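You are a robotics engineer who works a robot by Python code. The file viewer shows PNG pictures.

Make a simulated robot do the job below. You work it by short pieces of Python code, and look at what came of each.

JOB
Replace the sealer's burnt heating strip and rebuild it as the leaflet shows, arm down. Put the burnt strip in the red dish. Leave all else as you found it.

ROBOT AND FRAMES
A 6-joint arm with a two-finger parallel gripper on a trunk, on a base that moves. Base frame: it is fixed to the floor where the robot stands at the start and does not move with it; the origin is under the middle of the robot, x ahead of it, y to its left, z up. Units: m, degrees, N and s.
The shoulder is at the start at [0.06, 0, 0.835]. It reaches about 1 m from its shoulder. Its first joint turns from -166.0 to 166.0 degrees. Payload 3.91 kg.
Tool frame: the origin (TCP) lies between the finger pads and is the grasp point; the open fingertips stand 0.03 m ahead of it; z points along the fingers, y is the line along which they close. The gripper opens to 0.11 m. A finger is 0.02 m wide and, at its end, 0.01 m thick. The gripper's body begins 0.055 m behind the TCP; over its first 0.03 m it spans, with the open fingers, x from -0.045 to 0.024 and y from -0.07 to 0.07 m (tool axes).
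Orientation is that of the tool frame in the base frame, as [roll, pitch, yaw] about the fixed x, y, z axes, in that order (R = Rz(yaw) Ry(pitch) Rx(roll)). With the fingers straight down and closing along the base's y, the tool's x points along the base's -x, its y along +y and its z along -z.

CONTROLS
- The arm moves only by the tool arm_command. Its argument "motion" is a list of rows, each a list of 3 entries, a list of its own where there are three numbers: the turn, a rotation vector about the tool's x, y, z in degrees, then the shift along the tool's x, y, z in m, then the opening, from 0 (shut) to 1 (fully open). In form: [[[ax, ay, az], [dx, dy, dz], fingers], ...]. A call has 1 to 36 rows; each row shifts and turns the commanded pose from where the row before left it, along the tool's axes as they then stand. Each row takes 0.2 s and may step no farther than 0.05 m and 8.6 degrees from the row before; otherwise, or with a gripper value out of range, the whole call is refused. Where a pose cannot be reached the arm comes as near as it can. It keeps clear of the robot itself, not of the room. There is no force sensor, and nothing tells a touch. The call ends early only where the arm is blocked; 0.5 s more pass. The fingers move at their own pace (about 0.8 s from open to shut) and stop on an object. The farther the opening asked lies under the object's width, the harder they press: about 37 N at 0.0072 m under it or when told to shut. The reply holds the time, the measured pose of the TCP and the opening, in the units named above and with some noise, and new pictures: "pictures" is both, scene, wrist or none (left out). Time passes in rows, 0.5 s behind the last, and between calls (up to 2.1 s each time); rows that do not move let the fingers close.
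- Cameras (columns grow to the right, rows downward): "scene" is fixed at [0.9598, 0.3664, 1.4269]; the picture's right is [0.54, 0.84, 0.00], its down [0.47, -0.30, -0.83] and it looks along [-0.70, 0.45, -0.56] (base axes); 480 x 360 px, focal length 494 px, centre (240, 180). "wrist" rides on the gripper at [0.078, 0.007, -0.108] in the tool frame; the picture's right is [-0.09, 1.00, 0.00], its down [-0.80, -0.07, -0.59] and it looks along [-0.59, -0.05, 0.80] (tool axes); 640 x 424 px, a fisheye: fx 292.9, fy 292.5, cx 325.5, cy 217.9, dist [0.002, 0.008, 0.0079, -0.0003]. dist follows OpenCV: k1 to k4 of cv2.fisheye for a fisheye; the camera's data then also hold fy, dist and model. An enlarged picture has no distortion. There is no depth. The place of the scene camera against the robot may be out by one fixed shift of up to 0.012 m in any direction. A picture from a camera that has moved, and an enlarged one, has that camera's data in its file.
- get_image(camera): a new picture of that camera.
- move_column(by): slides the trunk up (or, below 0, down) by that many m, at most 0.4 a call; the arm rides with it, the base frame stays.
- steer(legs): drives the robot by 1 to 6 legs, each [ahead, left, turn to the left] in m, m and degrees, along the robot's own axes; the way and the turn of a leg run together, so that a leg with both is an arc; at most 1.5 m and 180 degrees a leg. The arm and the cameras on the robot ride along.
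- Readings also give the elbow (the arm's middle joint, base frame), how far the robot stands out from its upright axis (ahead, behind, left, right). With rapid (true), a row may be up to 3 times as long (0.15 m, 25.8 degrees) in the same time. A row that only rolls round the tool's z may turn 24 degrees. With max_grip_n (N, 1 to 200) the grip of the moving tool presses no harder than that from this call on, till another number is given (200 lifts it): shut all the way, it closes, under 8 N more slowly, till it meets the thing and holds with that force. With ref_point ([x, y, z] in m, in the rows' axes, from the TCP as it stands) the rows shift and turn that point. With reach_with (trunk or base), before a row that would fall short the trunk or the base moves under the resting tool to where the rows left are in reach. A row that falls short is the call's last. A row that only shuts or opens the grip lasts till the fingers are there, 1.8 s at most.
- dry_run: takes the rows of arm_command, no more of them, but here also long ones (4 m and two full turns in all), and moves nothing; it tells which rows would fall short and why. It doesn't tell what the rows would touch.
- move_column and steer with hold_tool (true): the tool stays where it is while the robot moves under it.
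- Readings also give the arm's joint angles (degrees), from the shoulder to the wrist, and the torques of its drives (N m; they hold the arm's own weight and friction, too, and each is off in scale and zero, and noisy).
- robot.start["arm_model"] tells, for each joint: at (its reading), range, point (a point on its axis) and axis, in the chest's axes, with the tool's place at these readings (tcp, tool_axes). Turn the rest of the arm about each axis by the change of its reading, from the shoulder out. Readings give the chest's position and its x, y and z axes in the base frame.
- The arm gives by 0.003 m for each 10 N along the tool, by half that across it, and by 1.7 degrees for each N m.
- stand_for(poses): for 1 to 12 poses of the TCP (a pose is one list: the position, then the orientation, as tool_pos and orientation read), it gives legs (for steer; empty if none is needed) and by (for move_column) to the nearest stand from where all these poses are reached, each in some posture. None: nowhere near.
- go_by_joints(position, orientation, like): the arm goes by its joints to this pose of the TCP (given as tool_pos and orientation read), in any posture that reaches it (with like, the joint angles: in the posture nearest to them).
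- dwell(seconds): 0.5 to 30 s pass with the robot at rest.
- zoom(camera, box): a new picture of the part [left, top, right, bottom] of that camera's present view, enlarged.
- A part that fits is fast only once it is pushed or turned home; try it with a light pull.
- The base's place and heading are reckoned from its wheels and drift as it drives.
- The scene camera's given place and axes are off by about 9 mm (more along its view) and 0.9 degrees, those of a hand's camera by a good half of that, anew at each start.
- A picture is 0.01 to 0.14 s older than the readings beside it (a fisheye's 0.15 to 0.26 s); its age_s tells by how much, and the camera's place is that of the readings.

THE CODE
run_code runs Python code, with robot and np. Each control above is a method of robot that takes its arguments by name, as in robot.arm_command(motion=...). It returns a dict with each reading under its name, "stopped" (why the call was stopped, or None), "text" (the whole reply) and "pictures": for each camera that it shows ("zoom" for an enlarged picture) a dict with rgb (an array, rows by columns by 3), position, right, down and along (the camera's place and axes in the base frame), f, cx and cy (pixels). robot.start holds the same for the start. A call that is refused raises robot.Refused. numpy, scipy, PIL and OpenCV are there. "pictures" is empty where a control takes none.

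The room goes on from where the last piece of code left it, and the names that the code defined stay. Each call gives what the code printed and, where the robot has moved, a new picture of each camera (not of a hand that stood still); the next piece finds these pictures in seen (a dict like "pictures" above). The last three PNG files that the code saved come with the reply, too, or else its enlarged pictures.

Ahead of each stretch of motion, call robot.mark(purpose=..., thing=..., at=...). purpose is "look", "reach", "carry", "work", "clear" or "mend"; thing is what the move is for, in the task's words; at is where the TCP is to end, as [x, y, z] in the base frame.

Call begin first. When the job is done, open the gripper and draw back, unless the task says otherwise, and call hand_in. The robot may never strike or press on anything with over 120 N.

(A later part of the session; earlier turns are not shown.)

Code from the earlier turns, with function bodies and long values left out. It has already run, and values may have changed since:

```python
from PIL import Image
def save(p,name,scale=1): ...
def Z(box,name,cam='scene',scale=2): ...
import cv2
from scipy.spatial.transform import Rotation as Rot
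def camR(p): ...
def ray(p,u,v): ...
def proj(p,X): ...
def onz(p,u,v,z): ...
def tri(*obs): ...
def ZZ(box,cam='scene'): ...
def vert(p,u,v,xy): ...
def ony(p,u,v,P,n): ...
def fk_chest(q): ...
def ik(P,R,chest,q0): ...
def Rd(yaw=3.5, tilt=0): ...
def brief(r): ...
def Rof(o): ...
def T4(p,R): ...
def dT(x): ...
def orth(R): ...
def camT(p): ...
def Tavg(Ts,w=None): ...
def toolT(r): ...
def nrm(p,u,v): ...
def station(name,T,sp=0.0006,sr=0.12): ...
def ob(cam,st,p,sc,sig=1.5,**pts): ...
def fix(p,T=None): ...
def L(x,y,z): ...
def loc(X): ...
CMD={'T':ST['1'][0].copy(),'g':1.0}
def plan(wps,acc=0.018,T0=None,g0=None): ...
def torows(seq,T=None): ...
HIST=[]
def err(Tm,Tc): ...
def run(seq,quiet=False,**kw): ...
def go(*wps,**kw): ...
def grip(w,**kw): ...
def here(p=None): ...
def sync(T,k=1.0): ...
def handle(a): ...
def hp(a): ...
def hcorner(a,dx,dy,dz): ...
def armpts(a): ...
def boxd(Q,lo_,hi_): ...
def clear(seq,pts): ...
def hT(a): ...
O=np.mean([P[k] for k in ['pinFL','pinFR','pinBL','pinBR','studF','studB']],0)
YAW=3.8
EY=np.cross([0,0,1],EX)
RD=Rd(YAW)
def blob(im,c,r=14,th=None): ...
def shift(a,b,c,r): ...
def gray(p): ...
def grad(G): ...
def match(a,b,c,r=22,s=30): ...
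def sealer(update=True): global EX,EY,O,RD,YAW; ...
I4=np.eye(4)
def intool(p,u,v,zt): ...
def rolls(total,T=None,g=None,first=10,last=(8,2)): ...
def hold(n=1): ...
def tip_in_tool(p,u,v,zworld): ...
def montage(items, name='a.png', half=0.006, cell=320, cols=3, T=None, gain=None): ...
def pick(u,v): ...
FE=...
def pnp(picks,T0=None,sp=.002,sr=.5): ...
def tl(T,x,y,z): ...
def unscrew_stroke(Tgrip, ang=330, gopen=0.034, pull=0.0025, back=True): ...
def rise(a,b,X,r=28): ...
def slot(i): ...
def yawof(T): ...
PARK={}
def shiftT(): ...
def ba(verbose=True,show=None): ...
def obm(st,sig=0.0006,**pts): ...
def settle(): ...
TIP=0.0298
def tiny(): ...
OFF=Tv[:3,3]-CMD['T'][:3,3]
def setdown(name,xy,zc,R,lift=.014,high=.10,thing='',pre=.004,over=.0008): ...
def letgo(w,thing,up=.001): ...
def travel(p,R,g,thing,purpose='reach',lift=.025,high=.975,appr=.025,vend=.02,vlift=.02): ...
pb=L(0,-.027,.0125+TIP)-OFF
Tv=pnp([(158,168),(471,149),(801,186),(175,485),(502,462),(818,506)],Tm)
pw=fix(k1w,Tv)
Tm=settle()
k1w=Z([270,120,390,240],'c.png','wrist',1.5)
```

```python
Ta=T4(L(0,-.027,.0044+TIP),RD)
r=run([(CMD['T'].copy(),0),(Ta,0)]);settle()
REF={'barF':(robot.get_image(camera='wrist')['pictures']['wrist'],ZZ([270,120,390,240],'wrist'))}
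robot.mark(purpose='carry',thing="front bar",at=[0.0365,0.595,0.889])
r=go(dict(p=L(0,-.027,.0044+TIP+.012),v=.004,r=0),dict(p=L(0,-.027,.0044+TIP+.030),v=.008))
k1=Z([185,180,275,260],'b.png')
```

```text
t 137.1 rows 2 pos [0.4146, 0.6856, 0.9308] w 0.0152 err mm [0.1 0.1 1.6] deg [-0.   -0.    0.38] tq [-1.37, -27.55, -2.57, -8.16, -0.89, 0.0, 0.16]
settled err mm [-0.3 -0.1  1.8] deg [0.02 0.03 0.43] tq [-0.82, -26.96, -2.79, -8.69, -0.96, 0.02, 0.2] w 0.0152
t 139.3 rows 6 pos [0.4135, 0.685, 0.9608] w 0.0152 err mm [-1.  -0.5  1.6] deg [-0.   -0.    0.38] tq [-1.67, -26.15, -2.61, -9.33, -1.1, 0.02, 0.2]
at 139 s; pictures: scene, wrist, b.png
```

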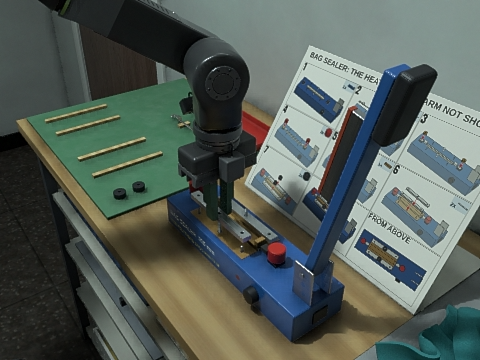

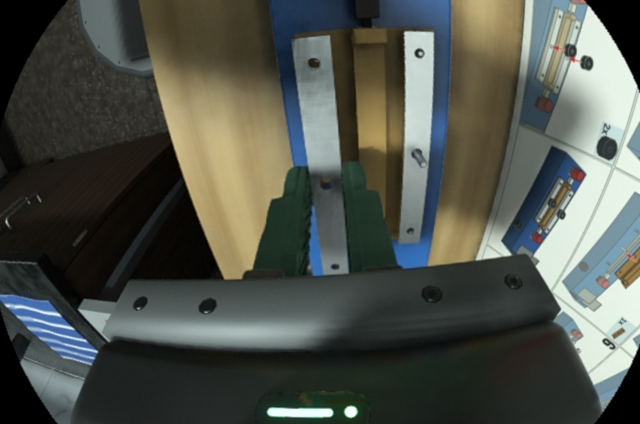

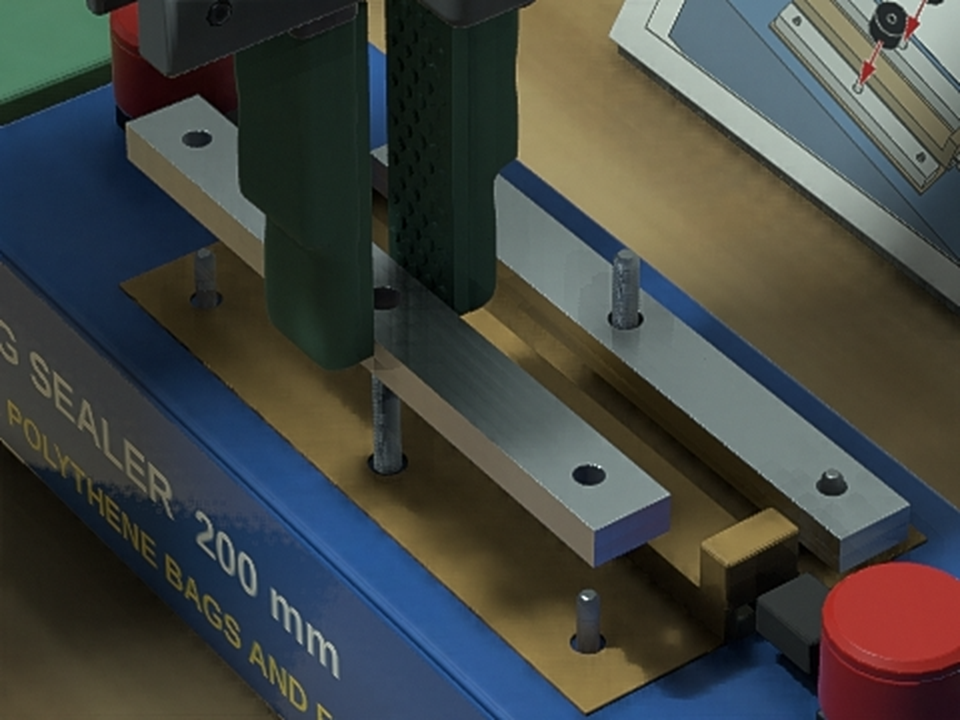

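```python
def setdown(name,p,R,thing,via=None,pre=.005,over=.0006,thr=1.0):
    cur=CMD['T'][:3,3].copy();p=np.array(p,float)
    robot.mark(purpose='carry',thing=thing,at=p.tolist())
    w=via if via is not None else [dict(p=cur+[0,0,.02],r=.015)]
    seq=plan(w+[dict(p=[p[0],p[1],max(p[2]+.06,w[-1]['p'][2]-.02)],R=R,r=.04),dict(p=p+[0,0,pre+.002],v=.03,r=0.001),dict(p=p+[0,0,pre],v=.004)])
    r0=run(seq);Tm=toolT(r0)
    CMD['T']=T4(Tm[:3,3],Tavg([Tm,CMD['T']],[.8,.2])[:3,:3])
    q=np.r_[Tm[:2,3],p[2]-over]
    for i in range(5):
        r=go(dict(p=q,v=.0025));d=np.array(r['joint torques'])-r0['joint torques'];print('  dtq',d.round(1))
        if d[1]+d[3]>2*thr: break
        q=q-[0,0,.001]
    else: raise RuntimeError('no contact')
    PARK[name]=toolT(r)
def restxy(y): return [0.0375-(y-0.58)*0.064,y]
setdown('barF',restxy(.593)+[.8893],Rd(3.4),"front bar")
k1=Z([65,125,175,205],'b.png')
```

```text
t 142.2 rows 12 pos [0.0368, 0.5905, 0.8932] w 0.0152 err mm [ 0.1 -2.5 -1.1] deg [-0.09 -0.11  0.1 ] tq [-1.48, -23.13, -2.95, -6.65, -0.8, 0.06, 0.14]
t 142.8 rows 2 pos [0.0353, 0.5917, 0.8912] w 0.0152 err mm [-1.5  1.2  2.5] deg [-0.01 -0.12  0.12] tq [-1.55, -19.22, -2.23, -6.59, -0.7, -0.27, 0.16]
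  dtq [-0.1  3.9  0.7  0.1  0.1 -0.3  0. ]
at 143 s; pictures: scene, wrist, b.png
```

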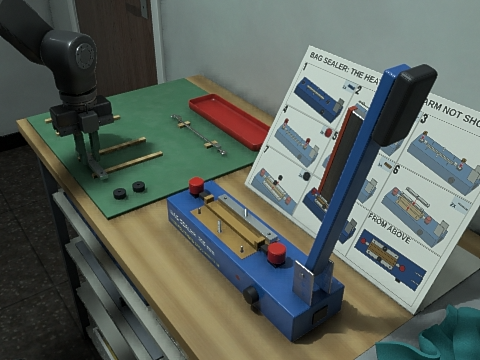

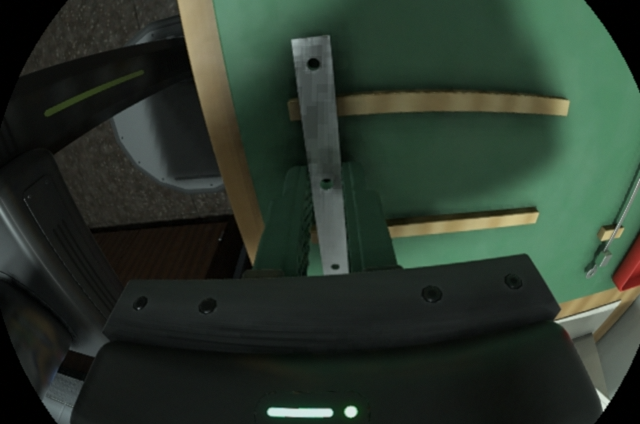

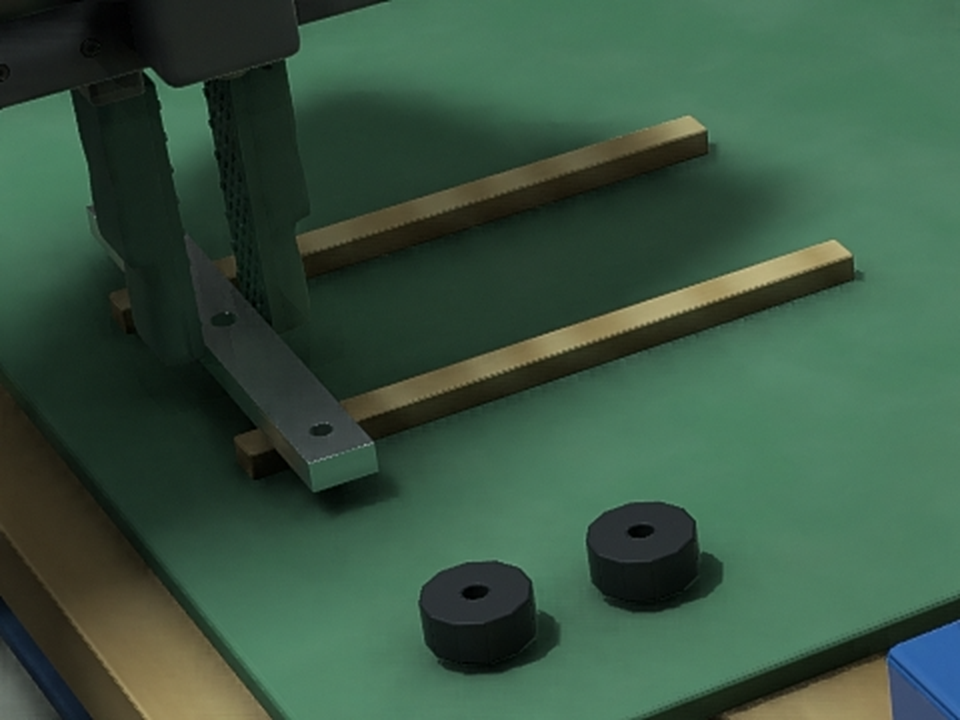

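```python
OFF=np.array([0.0003,0.0001,-0.0016])
letgo(.026,"front bar",up=.002)
pb=L(0,.0277,.0118+TIP)-OFF
travel(pb,Rd(YAW+.2),.0185,"back bar",high=.985)
Tm=settle()
montage([('w',L(*FE[k])) for k in ['studF','pinFL','pinFR','studB','pinBL','pinBR']],T=Tm)
```

```text
t 147.1 rows 14 pos [0.4102, 0.74, 0.9399] w 0.0181 err mm [0.4 0.1 1.7] deg [0.09 0.11 0.28] tq [-1.78, -29.61, -2.41, -9.36, -1.1, -0.07, 0.17]
settled err mm [-0.2  0.3  1.9] deg [0.1  0.19 0.27] tq [-1.05, -29.91, -2.43, -9.4, -1.07, -0.03, 0.19] w 0.0181
at 148 s; pictures: scene, wrist, a.png
```

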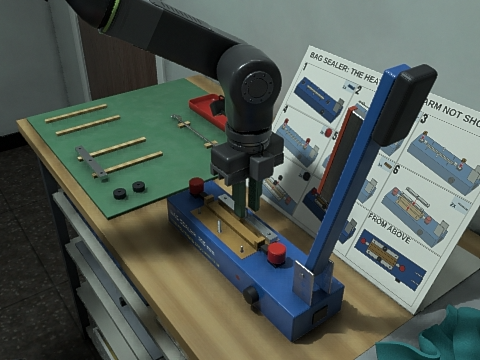

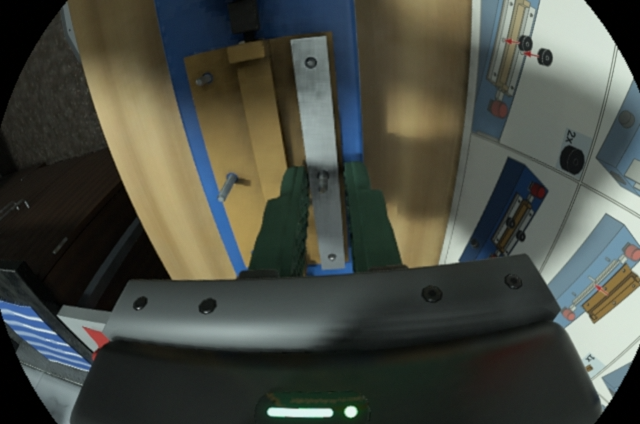

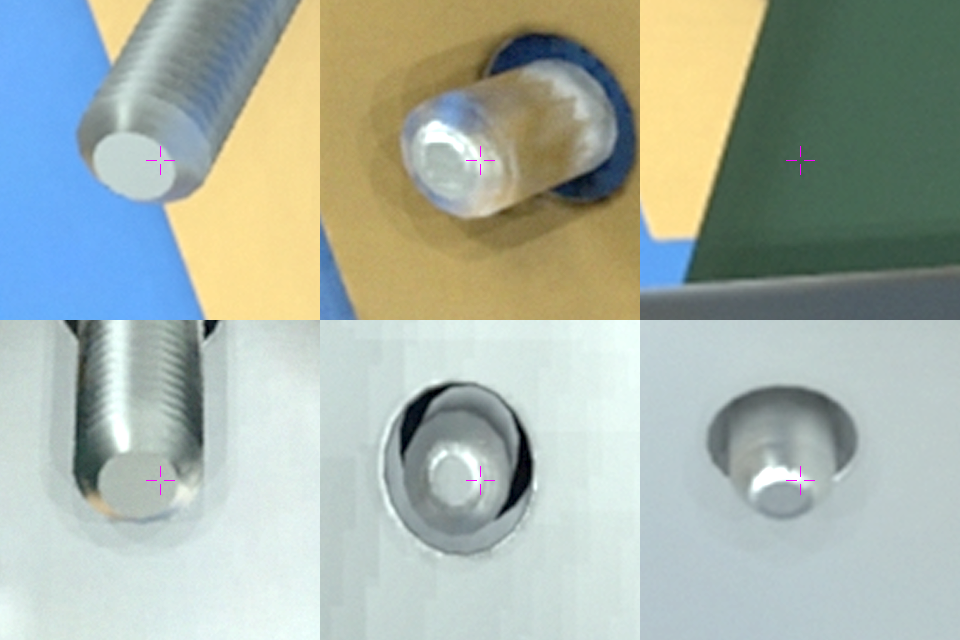

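```python
Tv=pnp([(134,166),(438,165),(138,484),(451,478),(780,498)],Tm);print('yaw local',yawof(Tv)-YAW)
CMD['T']=Tv.copy()
r=go(dict(p=L(0,.0277,.0105+TIP),R=RD,v=.002,r=0),dict(p=L(0,.0277,.0042+TIP),v=.002))
Tm=settle()
k1w=Z([270,120,390,240],'c.png','wrist',1)
```

```text
pnp - cmd: mm [ 0.33  0.85 -0.78] deg [ 0.07  0.22 -0.2 ] res(0.1mm) [2.5 2.3 0.9 0.7 1.3]
  tcp loc mm [-0.03 28.74 44.33]
yaw local 0.27866461608082194
t 149.1 rows 6 pos [0.407, 0.7406, 0.9336] w 0.0182 err mm [-3.1  0.6  4.6] deg [ 0.34 -0.47  0.08] tq [-3.07, -22.88, -2.49, -7.68, -0.1, -0.2, 0.24]
settled err mm [-2.7  0.9  4.9] deg [ 0.24 -0.49  0.07] tq [-2.2, -23.52, -2.44, -7.67, -0.2, -0.18, 0.22] w 0.0182
at 150 s; pictures: scene, wrist, c.png
```

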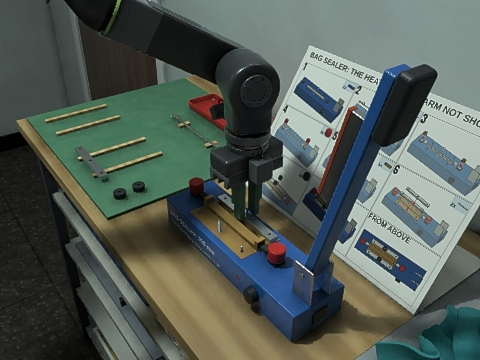

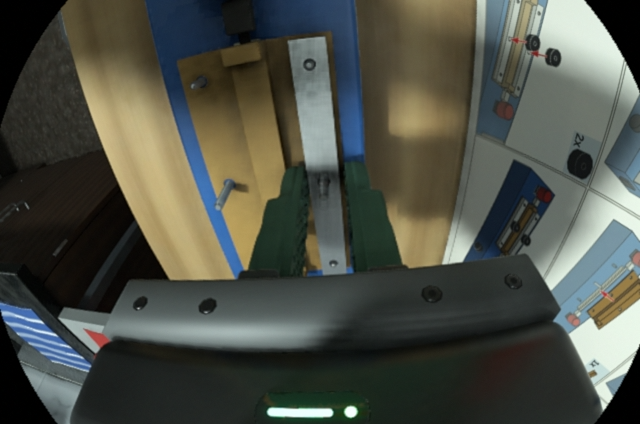

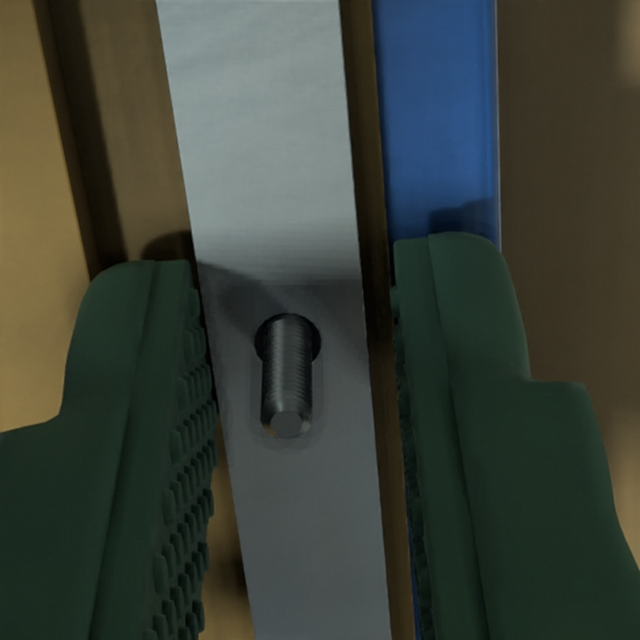

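```python
pw=fix(k1w,I4)
for nm,zt,pts in [('inner',.0298,[(156,0),(194,260),(250,630)]),('outer',.0298,[(338,0),(362,280),(388,630)]),('ridge',.0303,[(48,0),(88,270)])]:
    print(nm,[(onz(pw,u,v,zt)[:2]*1e3).round(2) for u,v in pts])
print('stud base',onz(pw,287,340,.0298)*1e3)
```

```text
inner [array([34.9 , -9.49]), array([ 9.65, -9.67]), array([-38.23,  -9.77])]
outer [array([33.33,  6.45]), array([5.87, 6.58]), array([-39.79,   6.33])]
ridge [array([ 35.69, -19.05]), array([  9.35, -20.32])]
stud base [-0.1325 -1.4978 29.8   ]
at 150 s; pictures: none, as the robot has not moved
```

```python
robot.mark(purpose='mend',thing="back bar",at=L(0,.027,.0042+TIP).tolist())
r=go(dict(p=L(0,.0277,.0095+TIP),v=.003,r=0),dict(p=L(0,.0270,.0097+TIP),v=.002));Tm=settle()
k1w=Z([270,120,390,240],'c.png','wrist',1)
def edges(p,row,zt,lo=100,hi=450):
    G=gray(p)[row-6:row+6].mean(0);d=np.gradient(cv2.GaussianBlur(G[None],(0,0),1)[0]);a=lo+d[lo:hi].argmax();b=lo+d[lo:hi].argmin()
    return [(onz(fix(p,I4),u,row,zt)[:2]*1e3).round(2) for u in (a,b)]
print([edges(k1w,row,.031) for row in (30,120,200)])
```

```text
t 150.4 rows 3 pos [0.4088, 0.7402, 0.9357] w 0.0181 err mm [-1.3  0.9  1.2] deg [ 0.23 -0.38  0.08] tq [-1.69, -30.09, -2.71, -8.84, -0.96, -0.1, 0.23]
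settled err mm [-1.4  0.7  1.4] deg [ 0.21 -0.39  0.08] tq [-1.11, -30.0, -2.63, -9.12, -1.07, -0.08, 0.25] w 0.0181
[[array([31.83, -9.16]), array([30.25,  6.86])], [array([23.41, -9.12]), array([21.84,  6.84])], [array([15.38, -9.03]), array([13.81,  6.91])]]
at 151 s; pictures: scene, wrist, c.png
```

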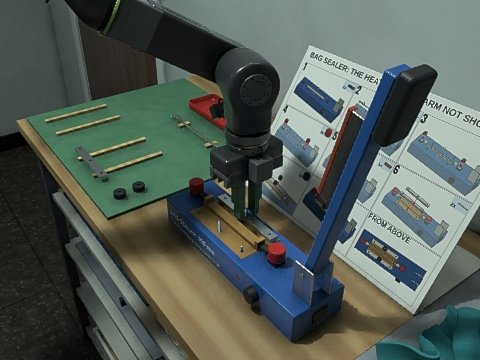

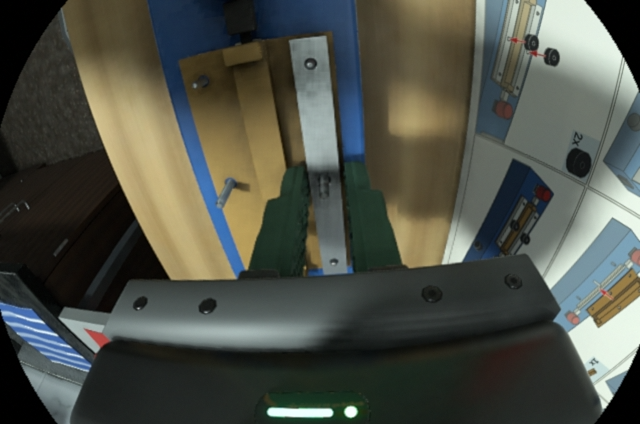

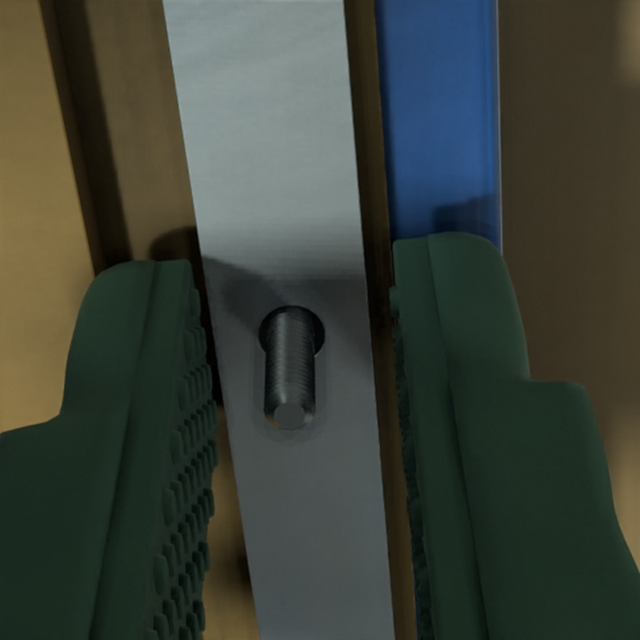

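```python
r=go(dict(p=L(0,.0264,.0092+TIP),v=.001,r=0),dict(p=L(0,.0264,.0042+TIP),v=.002));Tm=settle()
k1w=Z([270,120,390,240],'c.png','wrist',1);print([edges(k1w,row,.0258) for row in (30,120,200)])
```

```text
t 151.8 rows 4 pos [0.4108, 0.7386, 0.9338] w 0.0182 err mm [ 0.6 -0.1  4.8] deg [ 0.24 -0.48  0.08] tq [-2.82, -24.59, -2.42, -7.88, -0.52, -0.21, 0.27]
settled err mm [-0.  -0.1  4.6] deg [ 0.09 -0.48  0.07] tq [-2.53, -25.2, -2.72, -8.25, -0.38, -0.13, 0.16] w 0.0182
[[array([33.36, -7.49]), array([31.83,  8.07])], [array([25.28, -7.51]), array([23.75,  8.1 ])], [array([17.57, -7.48]), array([16.04,  8.11])]]
at 152 s; pictures: scene, wrist, c.png
```

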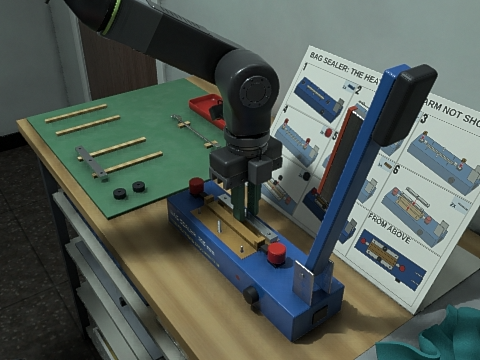

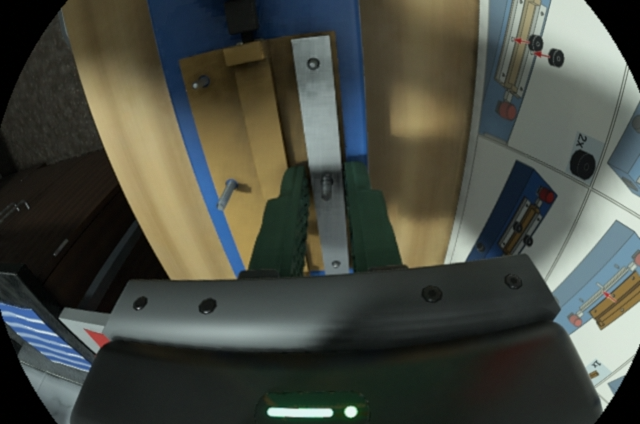

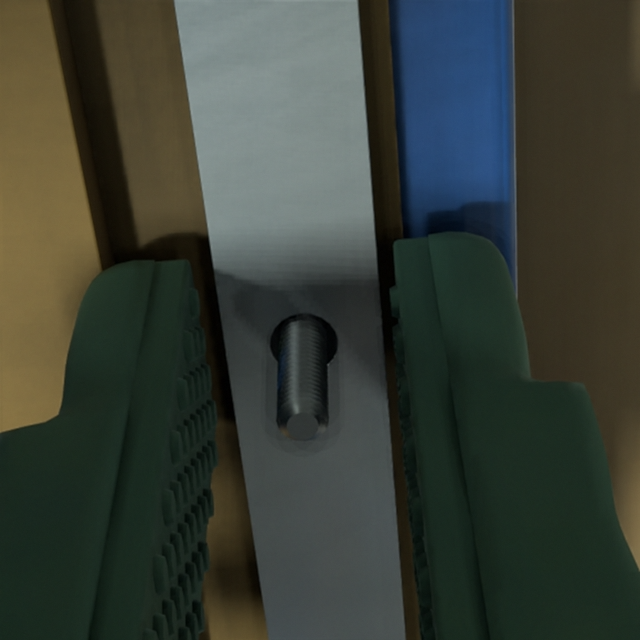

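```python
r=run([(CMD['T'].copy(),0)],max_grip_n=4);Tm=settle()
k1w=Z([270,120,390,240],'c.png','wrist',1);print([edges(k1w,row,.0258) for row in (30,120,200)])
```

```text
t 153.9 rows 1 pos [0.4093, 0.7386, 0.9315] w 0.016 err mm [-0.9 -0.1  2.5] deg [-0.07 -0.41  0.08] tq [0.74, -27.78, -2.59, -8.51, -1.16, 0.23, 0.18]
settled err mm [-0.9  0.6  2.3] deg [-0.   -0.37  0.1 ] tq [-0.15, -28.15, -2.45, -8.46, -1.32, 0.18, 0.2] w 0.016
[[array([33.41, -8.01]), array([31.85,  7.89])], [array([25.33, -8.04]), array([23.77,  7.83])], [array([17.61, -7.94]), array([16.05,  7.93])]]
at 154 s; pictures: scene, wrist, c.png
```

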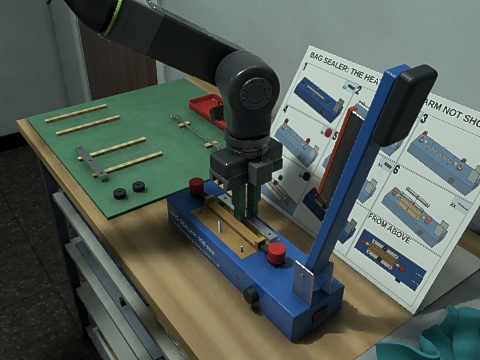

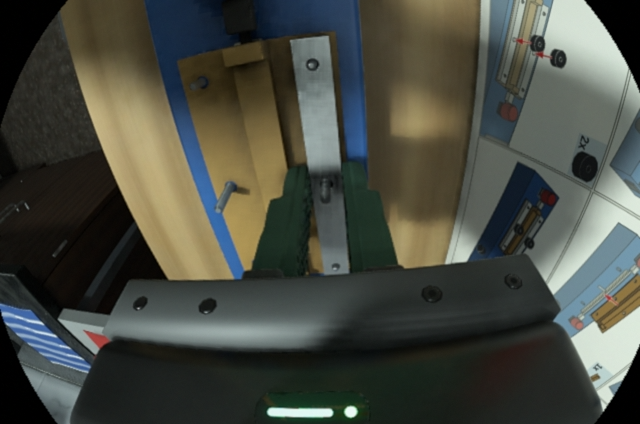

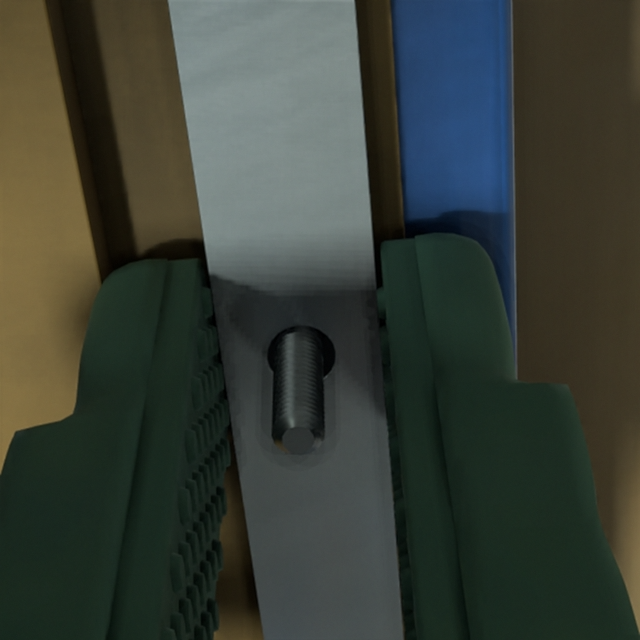

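```python
robot.mark(purpose='reach',thing="back bar",at=L(0,.027,.004+TIP).tolist())
r=go(dict(p=L(0,.0266,.0020+TIP),v=.002))
r=run([(T4(L(0,.0266,.0035+TIP),RD),0)],max_grip_n=200)
a=ZZ([270,120,390,240],'wrist');print([edges(a,row,.0258) for row in (30,200)])
robot.mark(purpose='carry',thing="back bar",at=restxy(.633)+[.89])
r=go(dict(p=L(0,.0266,.0044+TIP+.012),v=.004,r=0),dict(p=L(0,.0266,.0044+TIP+.030),v=.008))
k1=Z([190,175,280,255],'b.png',scale=1.5)
```

```text
t 155.1 rows 2 pos [0.4099, 0.7381, 0.9293] w 0.0161 err mm [-0.3 -0.8  2.5] deg [-0.07 -0.41 -0.12] tq [-1.82, -26.14, -2.36, -8.34, -0.68, -0.09, 0.08]
t 155.8 rows 1 pos [0.4099, 0.7382, 0.9293] w 0.0154 err mm [-0.3 -0.7  1. ] deg [-0.06 -0.51 -0.12] tq [-2.77, -27.85, -2.24, -8.52, -0.44, -0.05, 0.15]
[[array([33.43, -8.18]), array([31.86,  7.81])], [array([17.63, -8.12]), array([16.06,  7.83])]]
t 157.4 rows 6 pos [0.4101, 0.7387, 0.96] w 0.0153 err mm [-0.1 -0.2  0.8] deg [-0.07 -0.41 -0.12] tq [-1.76, -28.83, -2.24, -9.83, -1.11, 0.11, 0.18]
at 157 s; pictures: scene, wrist, b.png
```

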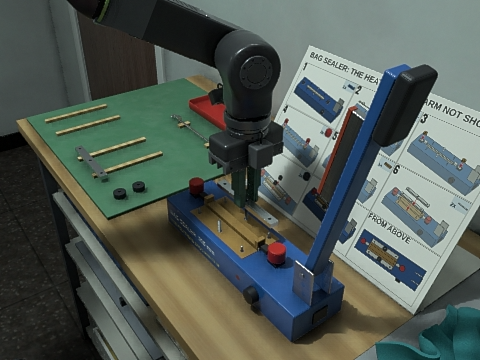

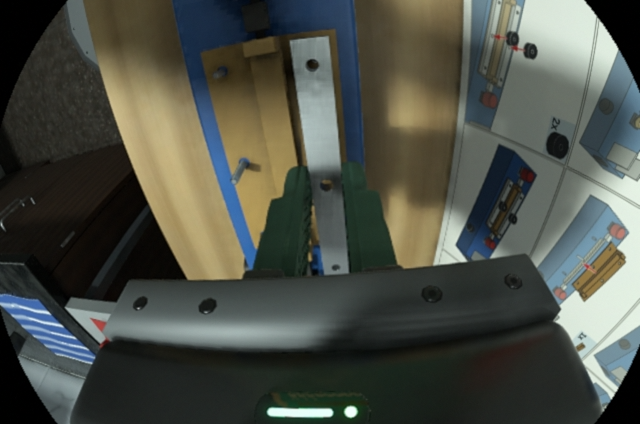

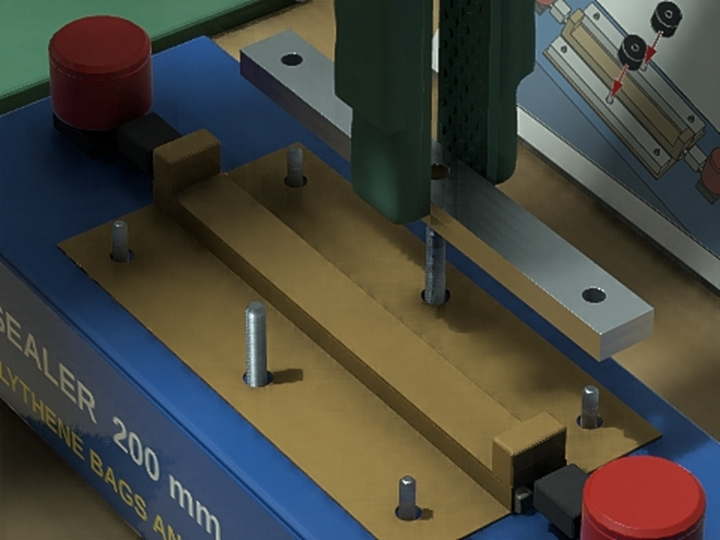

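```python
cur=CMD['T'][:3,3].copy()
setdown('barB',restxy(.633)+[.8893],Rd(3.6),"back bar",via=[dict(p=cur+[0,0,.035],r=.015)])
letgo(.026,"back bar",up=.0015)
pc=L(0,0,.0125+TIP)-OFF
travel(pc,Rd(YAW+.1),.0215,"cover",high=.99)
Tm=settle()
montage([('w',L(*FE[k])) for k in ['studF','pinFL','pinFR','studB','pinBL','pinBR']],T=Tm,cell=240)
```

```text
t 160.5 rows 13 pos [0.0337, 0.6315, 0.891] w 0.0153 err mm [-0.4 -1.5 -3.3] deg [-0.17 -0.51 -0.  ] tq [-1.11, -25.35, -2.76, -7.27, -0.9, 0.11, 0.21]
t 161.0 rows 1 pos [0.0312, 0.6327, 0.8909] w 0.0153 err mm [-2.5  1.2  2.2] deg [-0.03 -0.1  -0.  ] tq [-0.97, -23.48, -2.41, -7.03, -0.81, -0.03, 0.18]
  dtq [ 0.1  1.9  0.3  0.2  0.1 -0.1 -0. ]
t 165.1 rows 14 pos [0.4122, 0.7133, 0.9401] w 0.0209 err mm [0.2 1.  1.2] deg [ 0.02 -0.2  -0.02] tq [-1.83, -28.64, -2.58, -9.13, -1.18, -0.06, 0.2]
settled err mm [-0.3  1.5  1.5] deg [ 0.05 -0.19 -0.04] tq [-1.45, -28.54, -2.56, -9.02, -1.08, -0.03, 0.19] w 0.0209
at 166 s; pictures: scene, wrist, a.png
```

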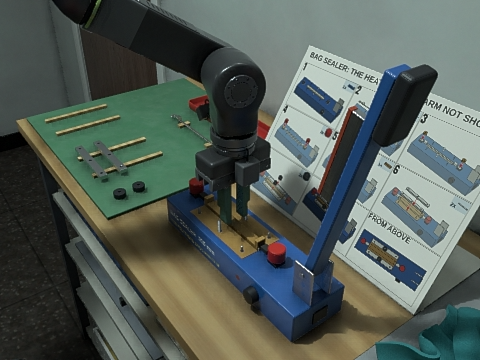

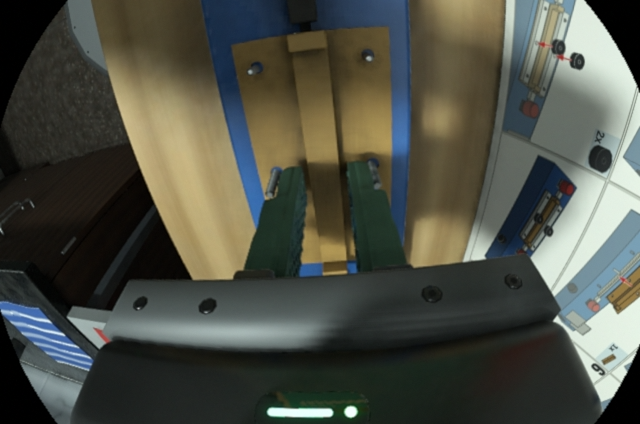

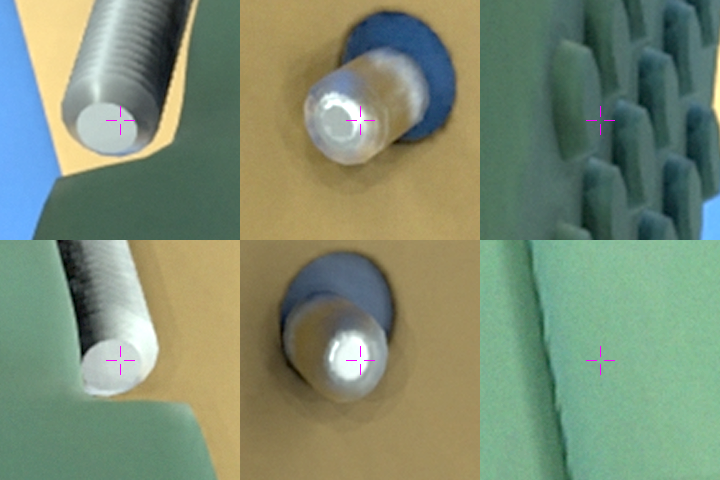

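```python
Tv=pnp([(107,128),(339,123),(111,365),(351,358)],Tm,sr=.2);print('yaw local',yawof(Tv)-YAW)
CMD['T']=Tv.copy()
r=go(dict(p=L(0,0,.0105+TIP),R=RD,v=.002,r=0),dict(p=L(0,0,.0025+TIP),v=.003))
r=grip(0);settle()
REF['cov']=robot.get_image(camera='wrist')['pictures']['wrist']
robot.mark(purpose='carry',thing="cover",at=restxy(.695)+[.888])
r=go(dict(p=L(0,0,.0025+TIP+.012),v=.004,r=0),dict(p=L(0,0,.0025+TIP+.032),v=.007))
k1=Z([185,175,285,265],'b.png',scale=2)
```

```text
pnp - cmd: mm [ 0.06  0.53 -0.87] deg [ 0.06 -0.15 -0.13] res(0.1mm) [0.5 1.2 0.4 1. ]
  tcp loc mm [-0.41  1.96 44.51]
yaw local -0.065310732926255
t 167.1 rows 6 pos [0.4127, 0.712, 0.9284] w 0.0209 err mm [ 0.4 -0.4  1.1] deg [0.38 0.23 0.18] tq [-0.32, -28.77, -2.5, -8.75, -0.96, -0.1, 0.18]
t 167.9 rows 1 pos [0.4122, 0.7119, 0.9281] w 0.0157 err mm [-0.1 -0.5  0.8] deg [0.18 0.22 0.28] tq [-1.72, -27.31, -2.5, -9.33, -1.02, -0.02, 0.16]
settled err mm [-0.6 -0.3  1.1] deg [0.22 0.25 0.3 ] tq [-1.42, -27.5, -2.42, -8.74, -1.17, -0.08, 0.25] w 0.0157
t 170.0 rows 6 pos [0.4125, 0.712, 0.9595] w 0.0157 err mm [ 0.2 -0.4  0.2] deg [0.18 0.22 0.28] tq [-0.42, -27.07, -2.49, -9.84, -1.19, 0.06, 0.18]
at 170 s; pictures: scene, wrist, b.png
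```

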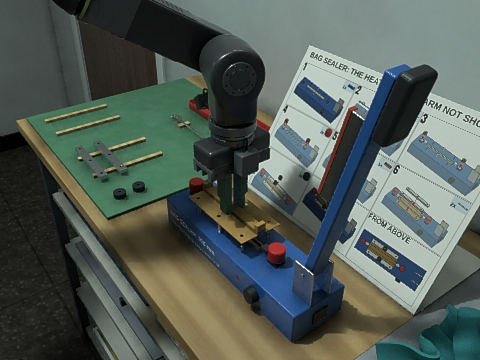

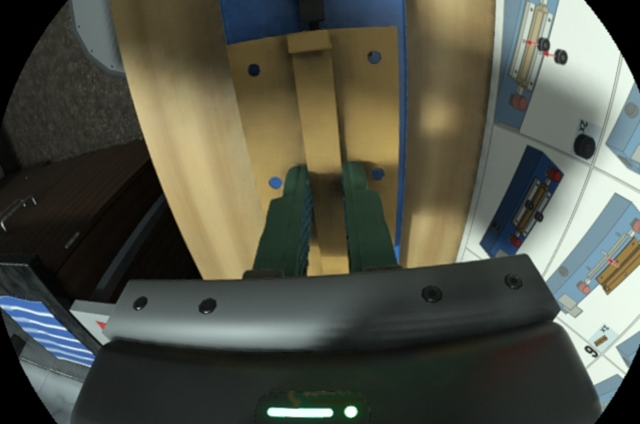

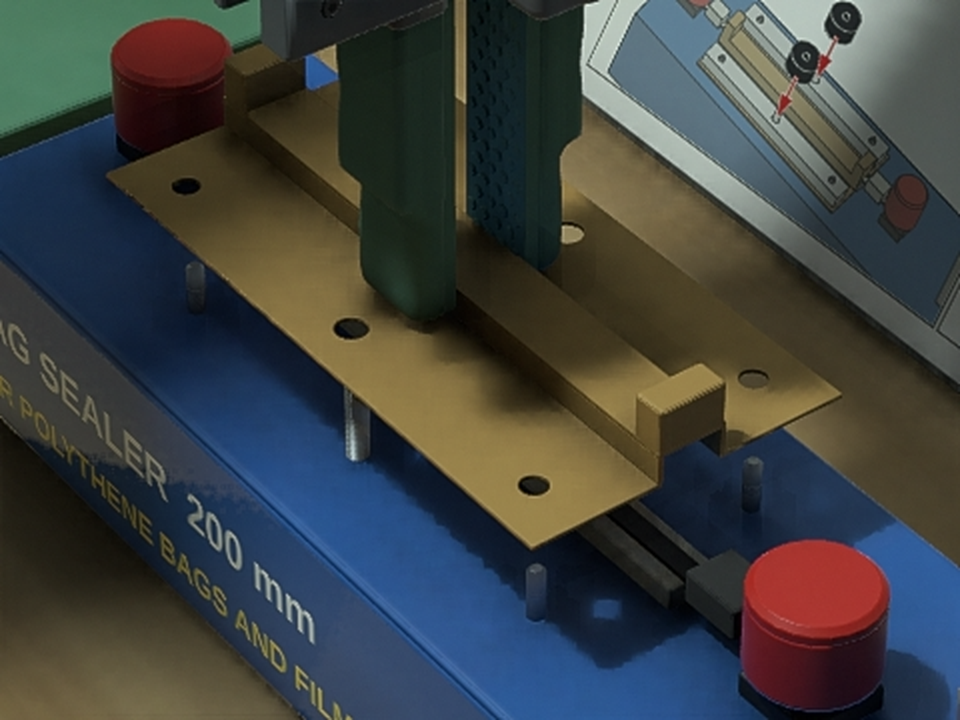

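```python
def syncread(n=2):
    Ts=[(toolT(r)@np.linalg.inv(c)) for c,r in HIST[-n:]]
    es=[err(toolT(r),c) for c,r in HIST[-n:]]
    dp=np.mean([e[0] for e in es],0)/1e3;dr=np.radians(np.mean([e[1] for e in es],0))
    CMD['T']=T4(CMD['T'][:3,3]+dp,Rot.from_rotvec(dr).as_matrix()@CMD['T'][:3,:3])
syncread()
cur=CMD['T'][:3,3].copy()
setdown('cov',restxy(.695)+[.8893],Rd(3.7),"cover",via=[dict(p=cur+[0,0,.04],r=.015)],pre=.006)
k1=Z([185,170,295,270],'b.png',scale=2)
```

```text
t 173.0 rows 13 pos [0.0279, 0.6949, 0.8959] w 0.0157 err mm [-2.2 -0.1  0.6] deg [-0.12  0.29  0.4 ] tq [-1.81, -27.98, -2.41, -8.54, -1.02, 0.07, 0.19]
t 174.0 rows 3 pos [0.0298, 0.695, 0.8918] w 0.0157 err mm [1.9 0.1 3.1] deg [ 0.28 -0.02 -0.12] tq [-2.67, -23.92, -2.47, -6.85, -0.44, -0.16, 0.17]
  dtq [-0.9  4.1 -0.1  1.7  0.6 -0.2 -0. ]
at 174 s; pictures: scene, wrist, b.png
```

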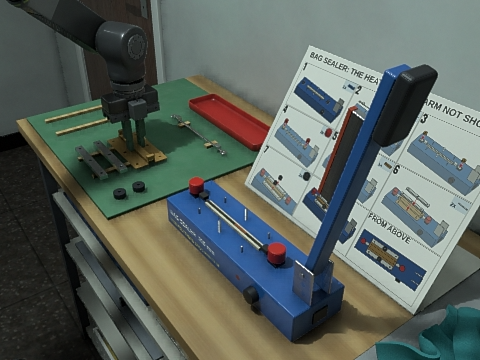

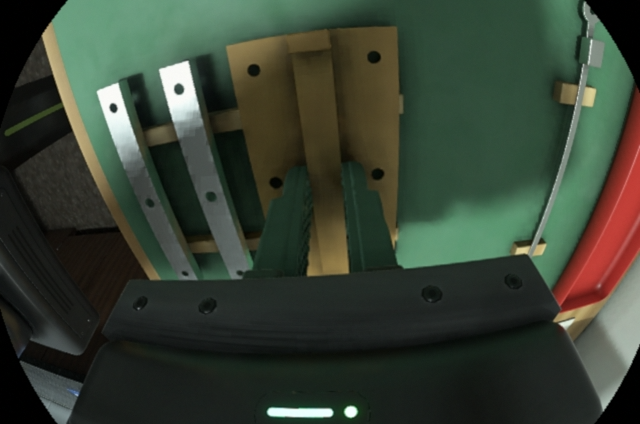

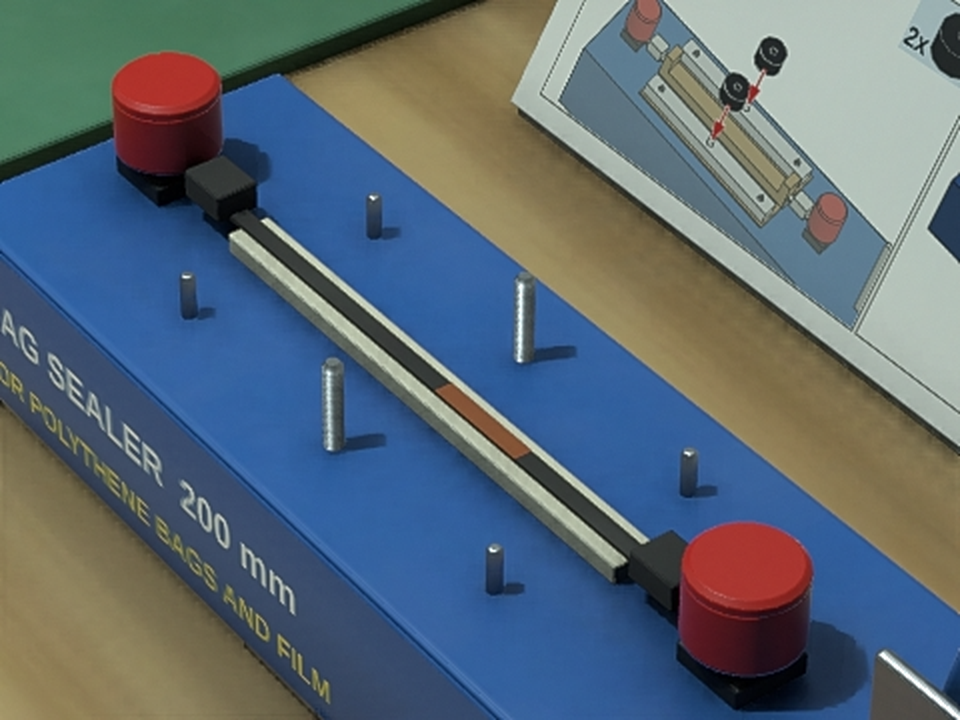

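```python
ks=fix(k1);sealer()
f_=lambda u,v,y=0:(loc(ony(ks,u/2,v/2,L(0,y,0),EY))*1e3).round(1)
print('cap tops',f_(166,80),f_(746,560))
print('cap width',np.linalg.norm(onz(ks,682/2,570/2,.922)-onz(ks,812/2,570/2,.922)))
print('cap R bottom front',loc(vert(ks,745/2,675/2,(L(.11,0,0)-np.array([-.76,.65,0])*.0133)[:2]))*1e3)
print('base block corner',loc(onz(ks,736/2,706/2,O[2]))*1e3,loc(onz(ks,163/2,205/2,O[2]))*1e3)
print('strip block L top corners',f_(186,171,-.006),f_(218,196,-.006),f_(256,182,.006),'bottom',f_(219,221,-.006))
print('strip block R',f_(631,549,-.006),f_(671,531,.006),'strip',f_(483,421))
tiny()
```

```text
sealer shift mm [ 0.66 -2.66] deg 0.796 n 8 res 0.43
cap tops [-110.7    0.    28.6] [110.    0.   28.6]
cap width 0.026855969624097732
cap R bottom front [120.6477  -8.0745   8.9575]
base block corner [119.6131  -9.0769   0.    ] [-100.7052   -8.7291    0.    ]
strip block L top corners [-93.5  -6.   13.3] [-79.2  -6.   14.1] [-80.6   6.   12.4] bottom [-79.2  -6.    6.5]
strip block R [80.4 -6.  13.7] [79.4  6.  11.9] strip [20.  -0.   6.2]
at 174 s; pictures: a.png
```

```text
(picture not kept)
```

```python
letgo(.026,"cover",up=.002)
pc=L(-.110,0,.0135+TIP)-OFF-[0,0,.001]
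travel(pc,RD,.040,"near red cap",high=.985,appr=.03)
Tm=settle()
montage([('w',L(*FE[k])) for k in ['pinFL','pinBL']]+[('w',L(-.110,0,.0286))],T=Tm,cell=240)
k1w=Z([270,120,390,240],'c.png','wrist',1)
```

```text
t 177.5 rows 11 pos [0.3039, 0.7027, 0.9399] w 0.0407 err mm [ 1.6 -0.9  1. ] deg [ 0.02 -0.2  -0.1 ] tq [-1.95, -26.68, -2.85, -8.39, -1.05, -0.06, 0.2]
settled err mm [ 1.4 -1.2  1.3] deg [ 0.09 -0.25 -0.1 ] tq [-1.25, -26.09, -2.48, -8.53, -0.94, 0.03, 0.24] w 0.0407
at 178 s; pictures: scene, wrist, a.png, c.png
```

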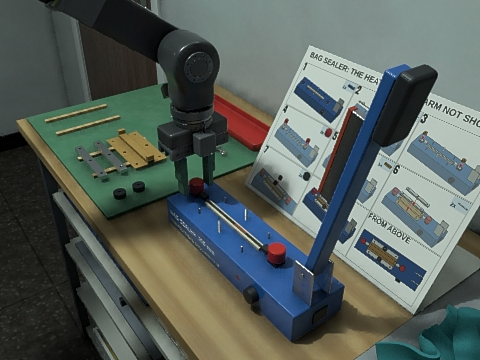

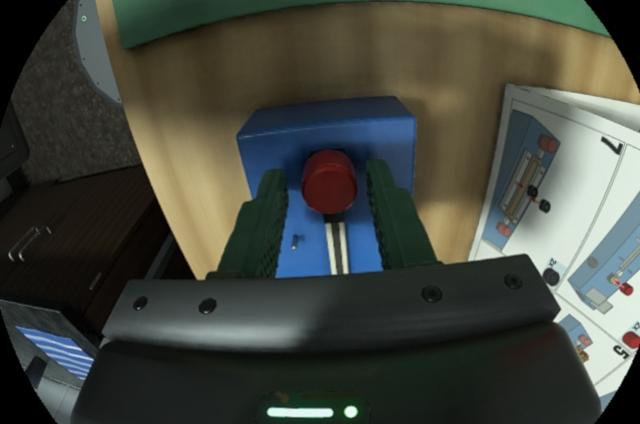

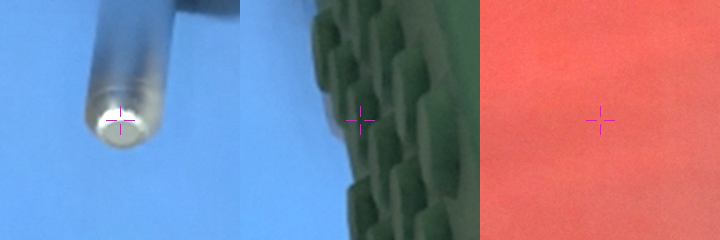

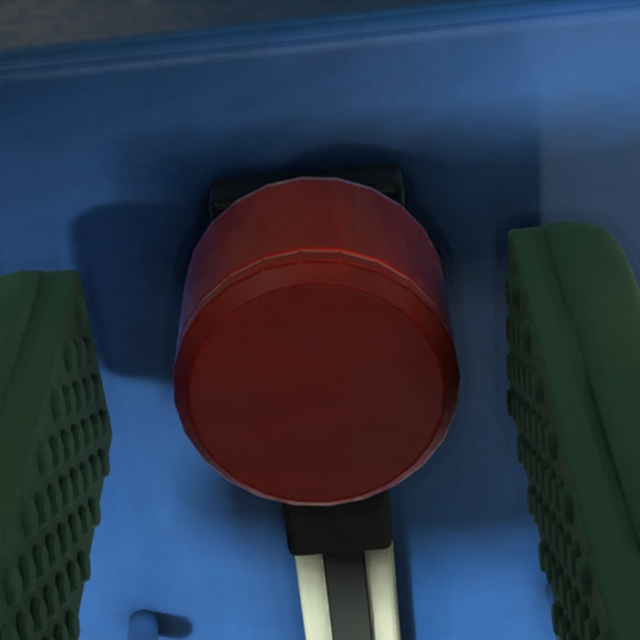

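```python
def circ(p,pts,zt,sc=1):
    Q=np.array([onz(fix(p,I4),u/sc,v/sc,zt)[:2] for u,v in pts])
    A=np.c_[2*Q,np.ones(len(Q))];s=np.linalg.lstsq(A,(Q**2).sum(1),rcond=None)[0];c=s[:2];R=np.sqrt(s[2]+c@c)
    print('circle centre mm',(c*1e3).round(2),'dia',round(R*2e3,2),'res',((np.linalg.norm(Q-c,axis=1)-R)*1e3).round(2));return c
c=circ(k1w,[(190,395),(444,385),(312,284),(320,500),(222,322),(408,315)],.0154)
CMD['T']=T4(CMD['m'][:3,3],CMD['T'][:3,:3])
Ta=CMD['T']@T4([c[0],c[1],0],np.eye(3))
r0=run([(Ta,CMD['g']),(Ta,0)]);GRIP={'capL':toolT(r0)}
a0=ZZ([170,160,240,215]);REF['capL']=ZZ([270,120,390,240],'wrist')
robot.mark(purpose='work',thing="near red cap",at=(Ta[:3,3]+[0,0,.03]).tolist())
r=go(dict(p=Ta[:3,3]+[0,0,.004],v=.002))
a1=ZZ([170,160,240,215]);Image.fromarray(np.hstack([a0['rgb'],a1['rgb']]).astype('uint8')).save('a.png')
```

```text
circle centre mm [1.6  1.62] dia 23.54 res [ 0.07  0.01 -0.04 -0.04 -0.05  0.04]
t 178.9 rows 2 pos [0.302, 0.7031, 0.9403] w 0.0257 err mm [-0.  -0.7  0.1] deg [ 0.02 -0.3  -0.1 ] tq [-0.86, -26.03, -2.64, -9.33, -1.08, -0.38, 0.17]
t 179.6 rows 2 pos [0.3019, 0.703, 0.9453] w 0.0257 err mm [-0.1 -0.8  1.1] deg [ 0.02 -0.3  -0.1 ] tq [-0.72, -24.73, -2.72, -9.04, -1.14, 0.0, 0.17]
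at 180 s; pictures: scene, wrist, a.png
```

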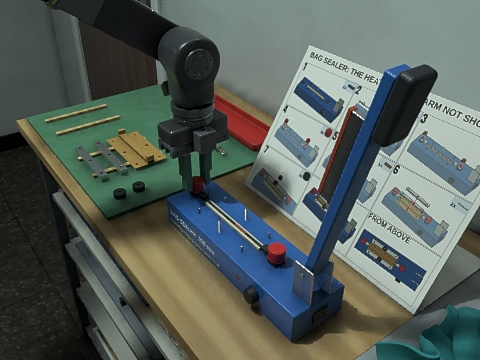

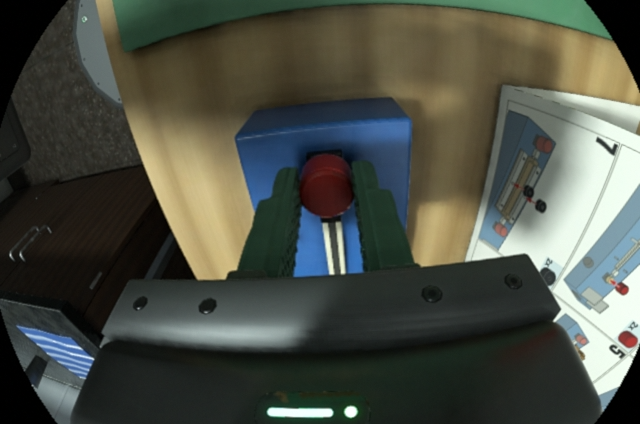

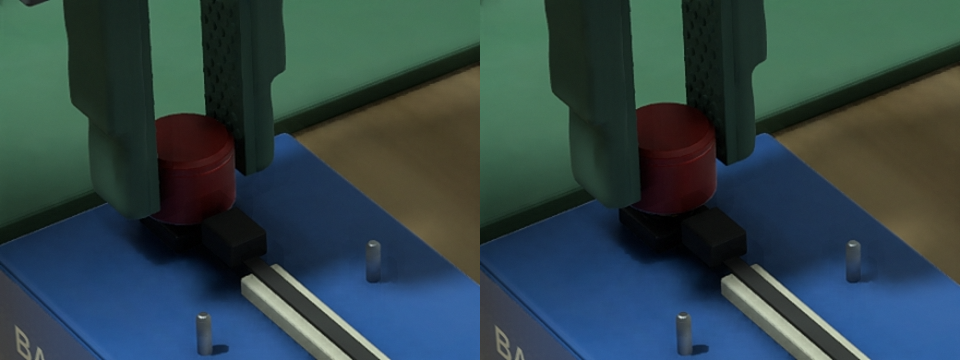

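```python
cur=CMD['T'][:3,3].copy()
setdown('capL',[0.188,0.705,0.8848],RD,"near red cap",via=[dict(p=cur+[0,0,.016],v=.008,r=.002),dict(p=cur+[0,0,.035],r=.012)],pre=.006)
k1=Z([175,170,225,210],'b.png',scale=1.5)
```

```text
t 181.8 rows 9 pos [0.188, 0.7052, 0.8912] w 0.0257 err mm [0.  0.2 0.4] deg [ 0.02 -0.3  -0.1 ] tq [-1.82, -26.75, -2.7, -7.66, -0.95, -0.11, 0.2]
t 182.6 rows 3 pos [0.1878, 0.7058, 0.8843] w 0.0257 err mm [-0.2  0.6  0.1] deg [ 0.1  -0.05 -0.02] tq [-3.05, -24.61, -2.56, -6.65, -0.42, 0.17, 0.2]
  dtq [-1.2  2.1  0.1  1.   0.5  0.3  0. ]
at 183 s; pictures: scene, wrist, b.png
```

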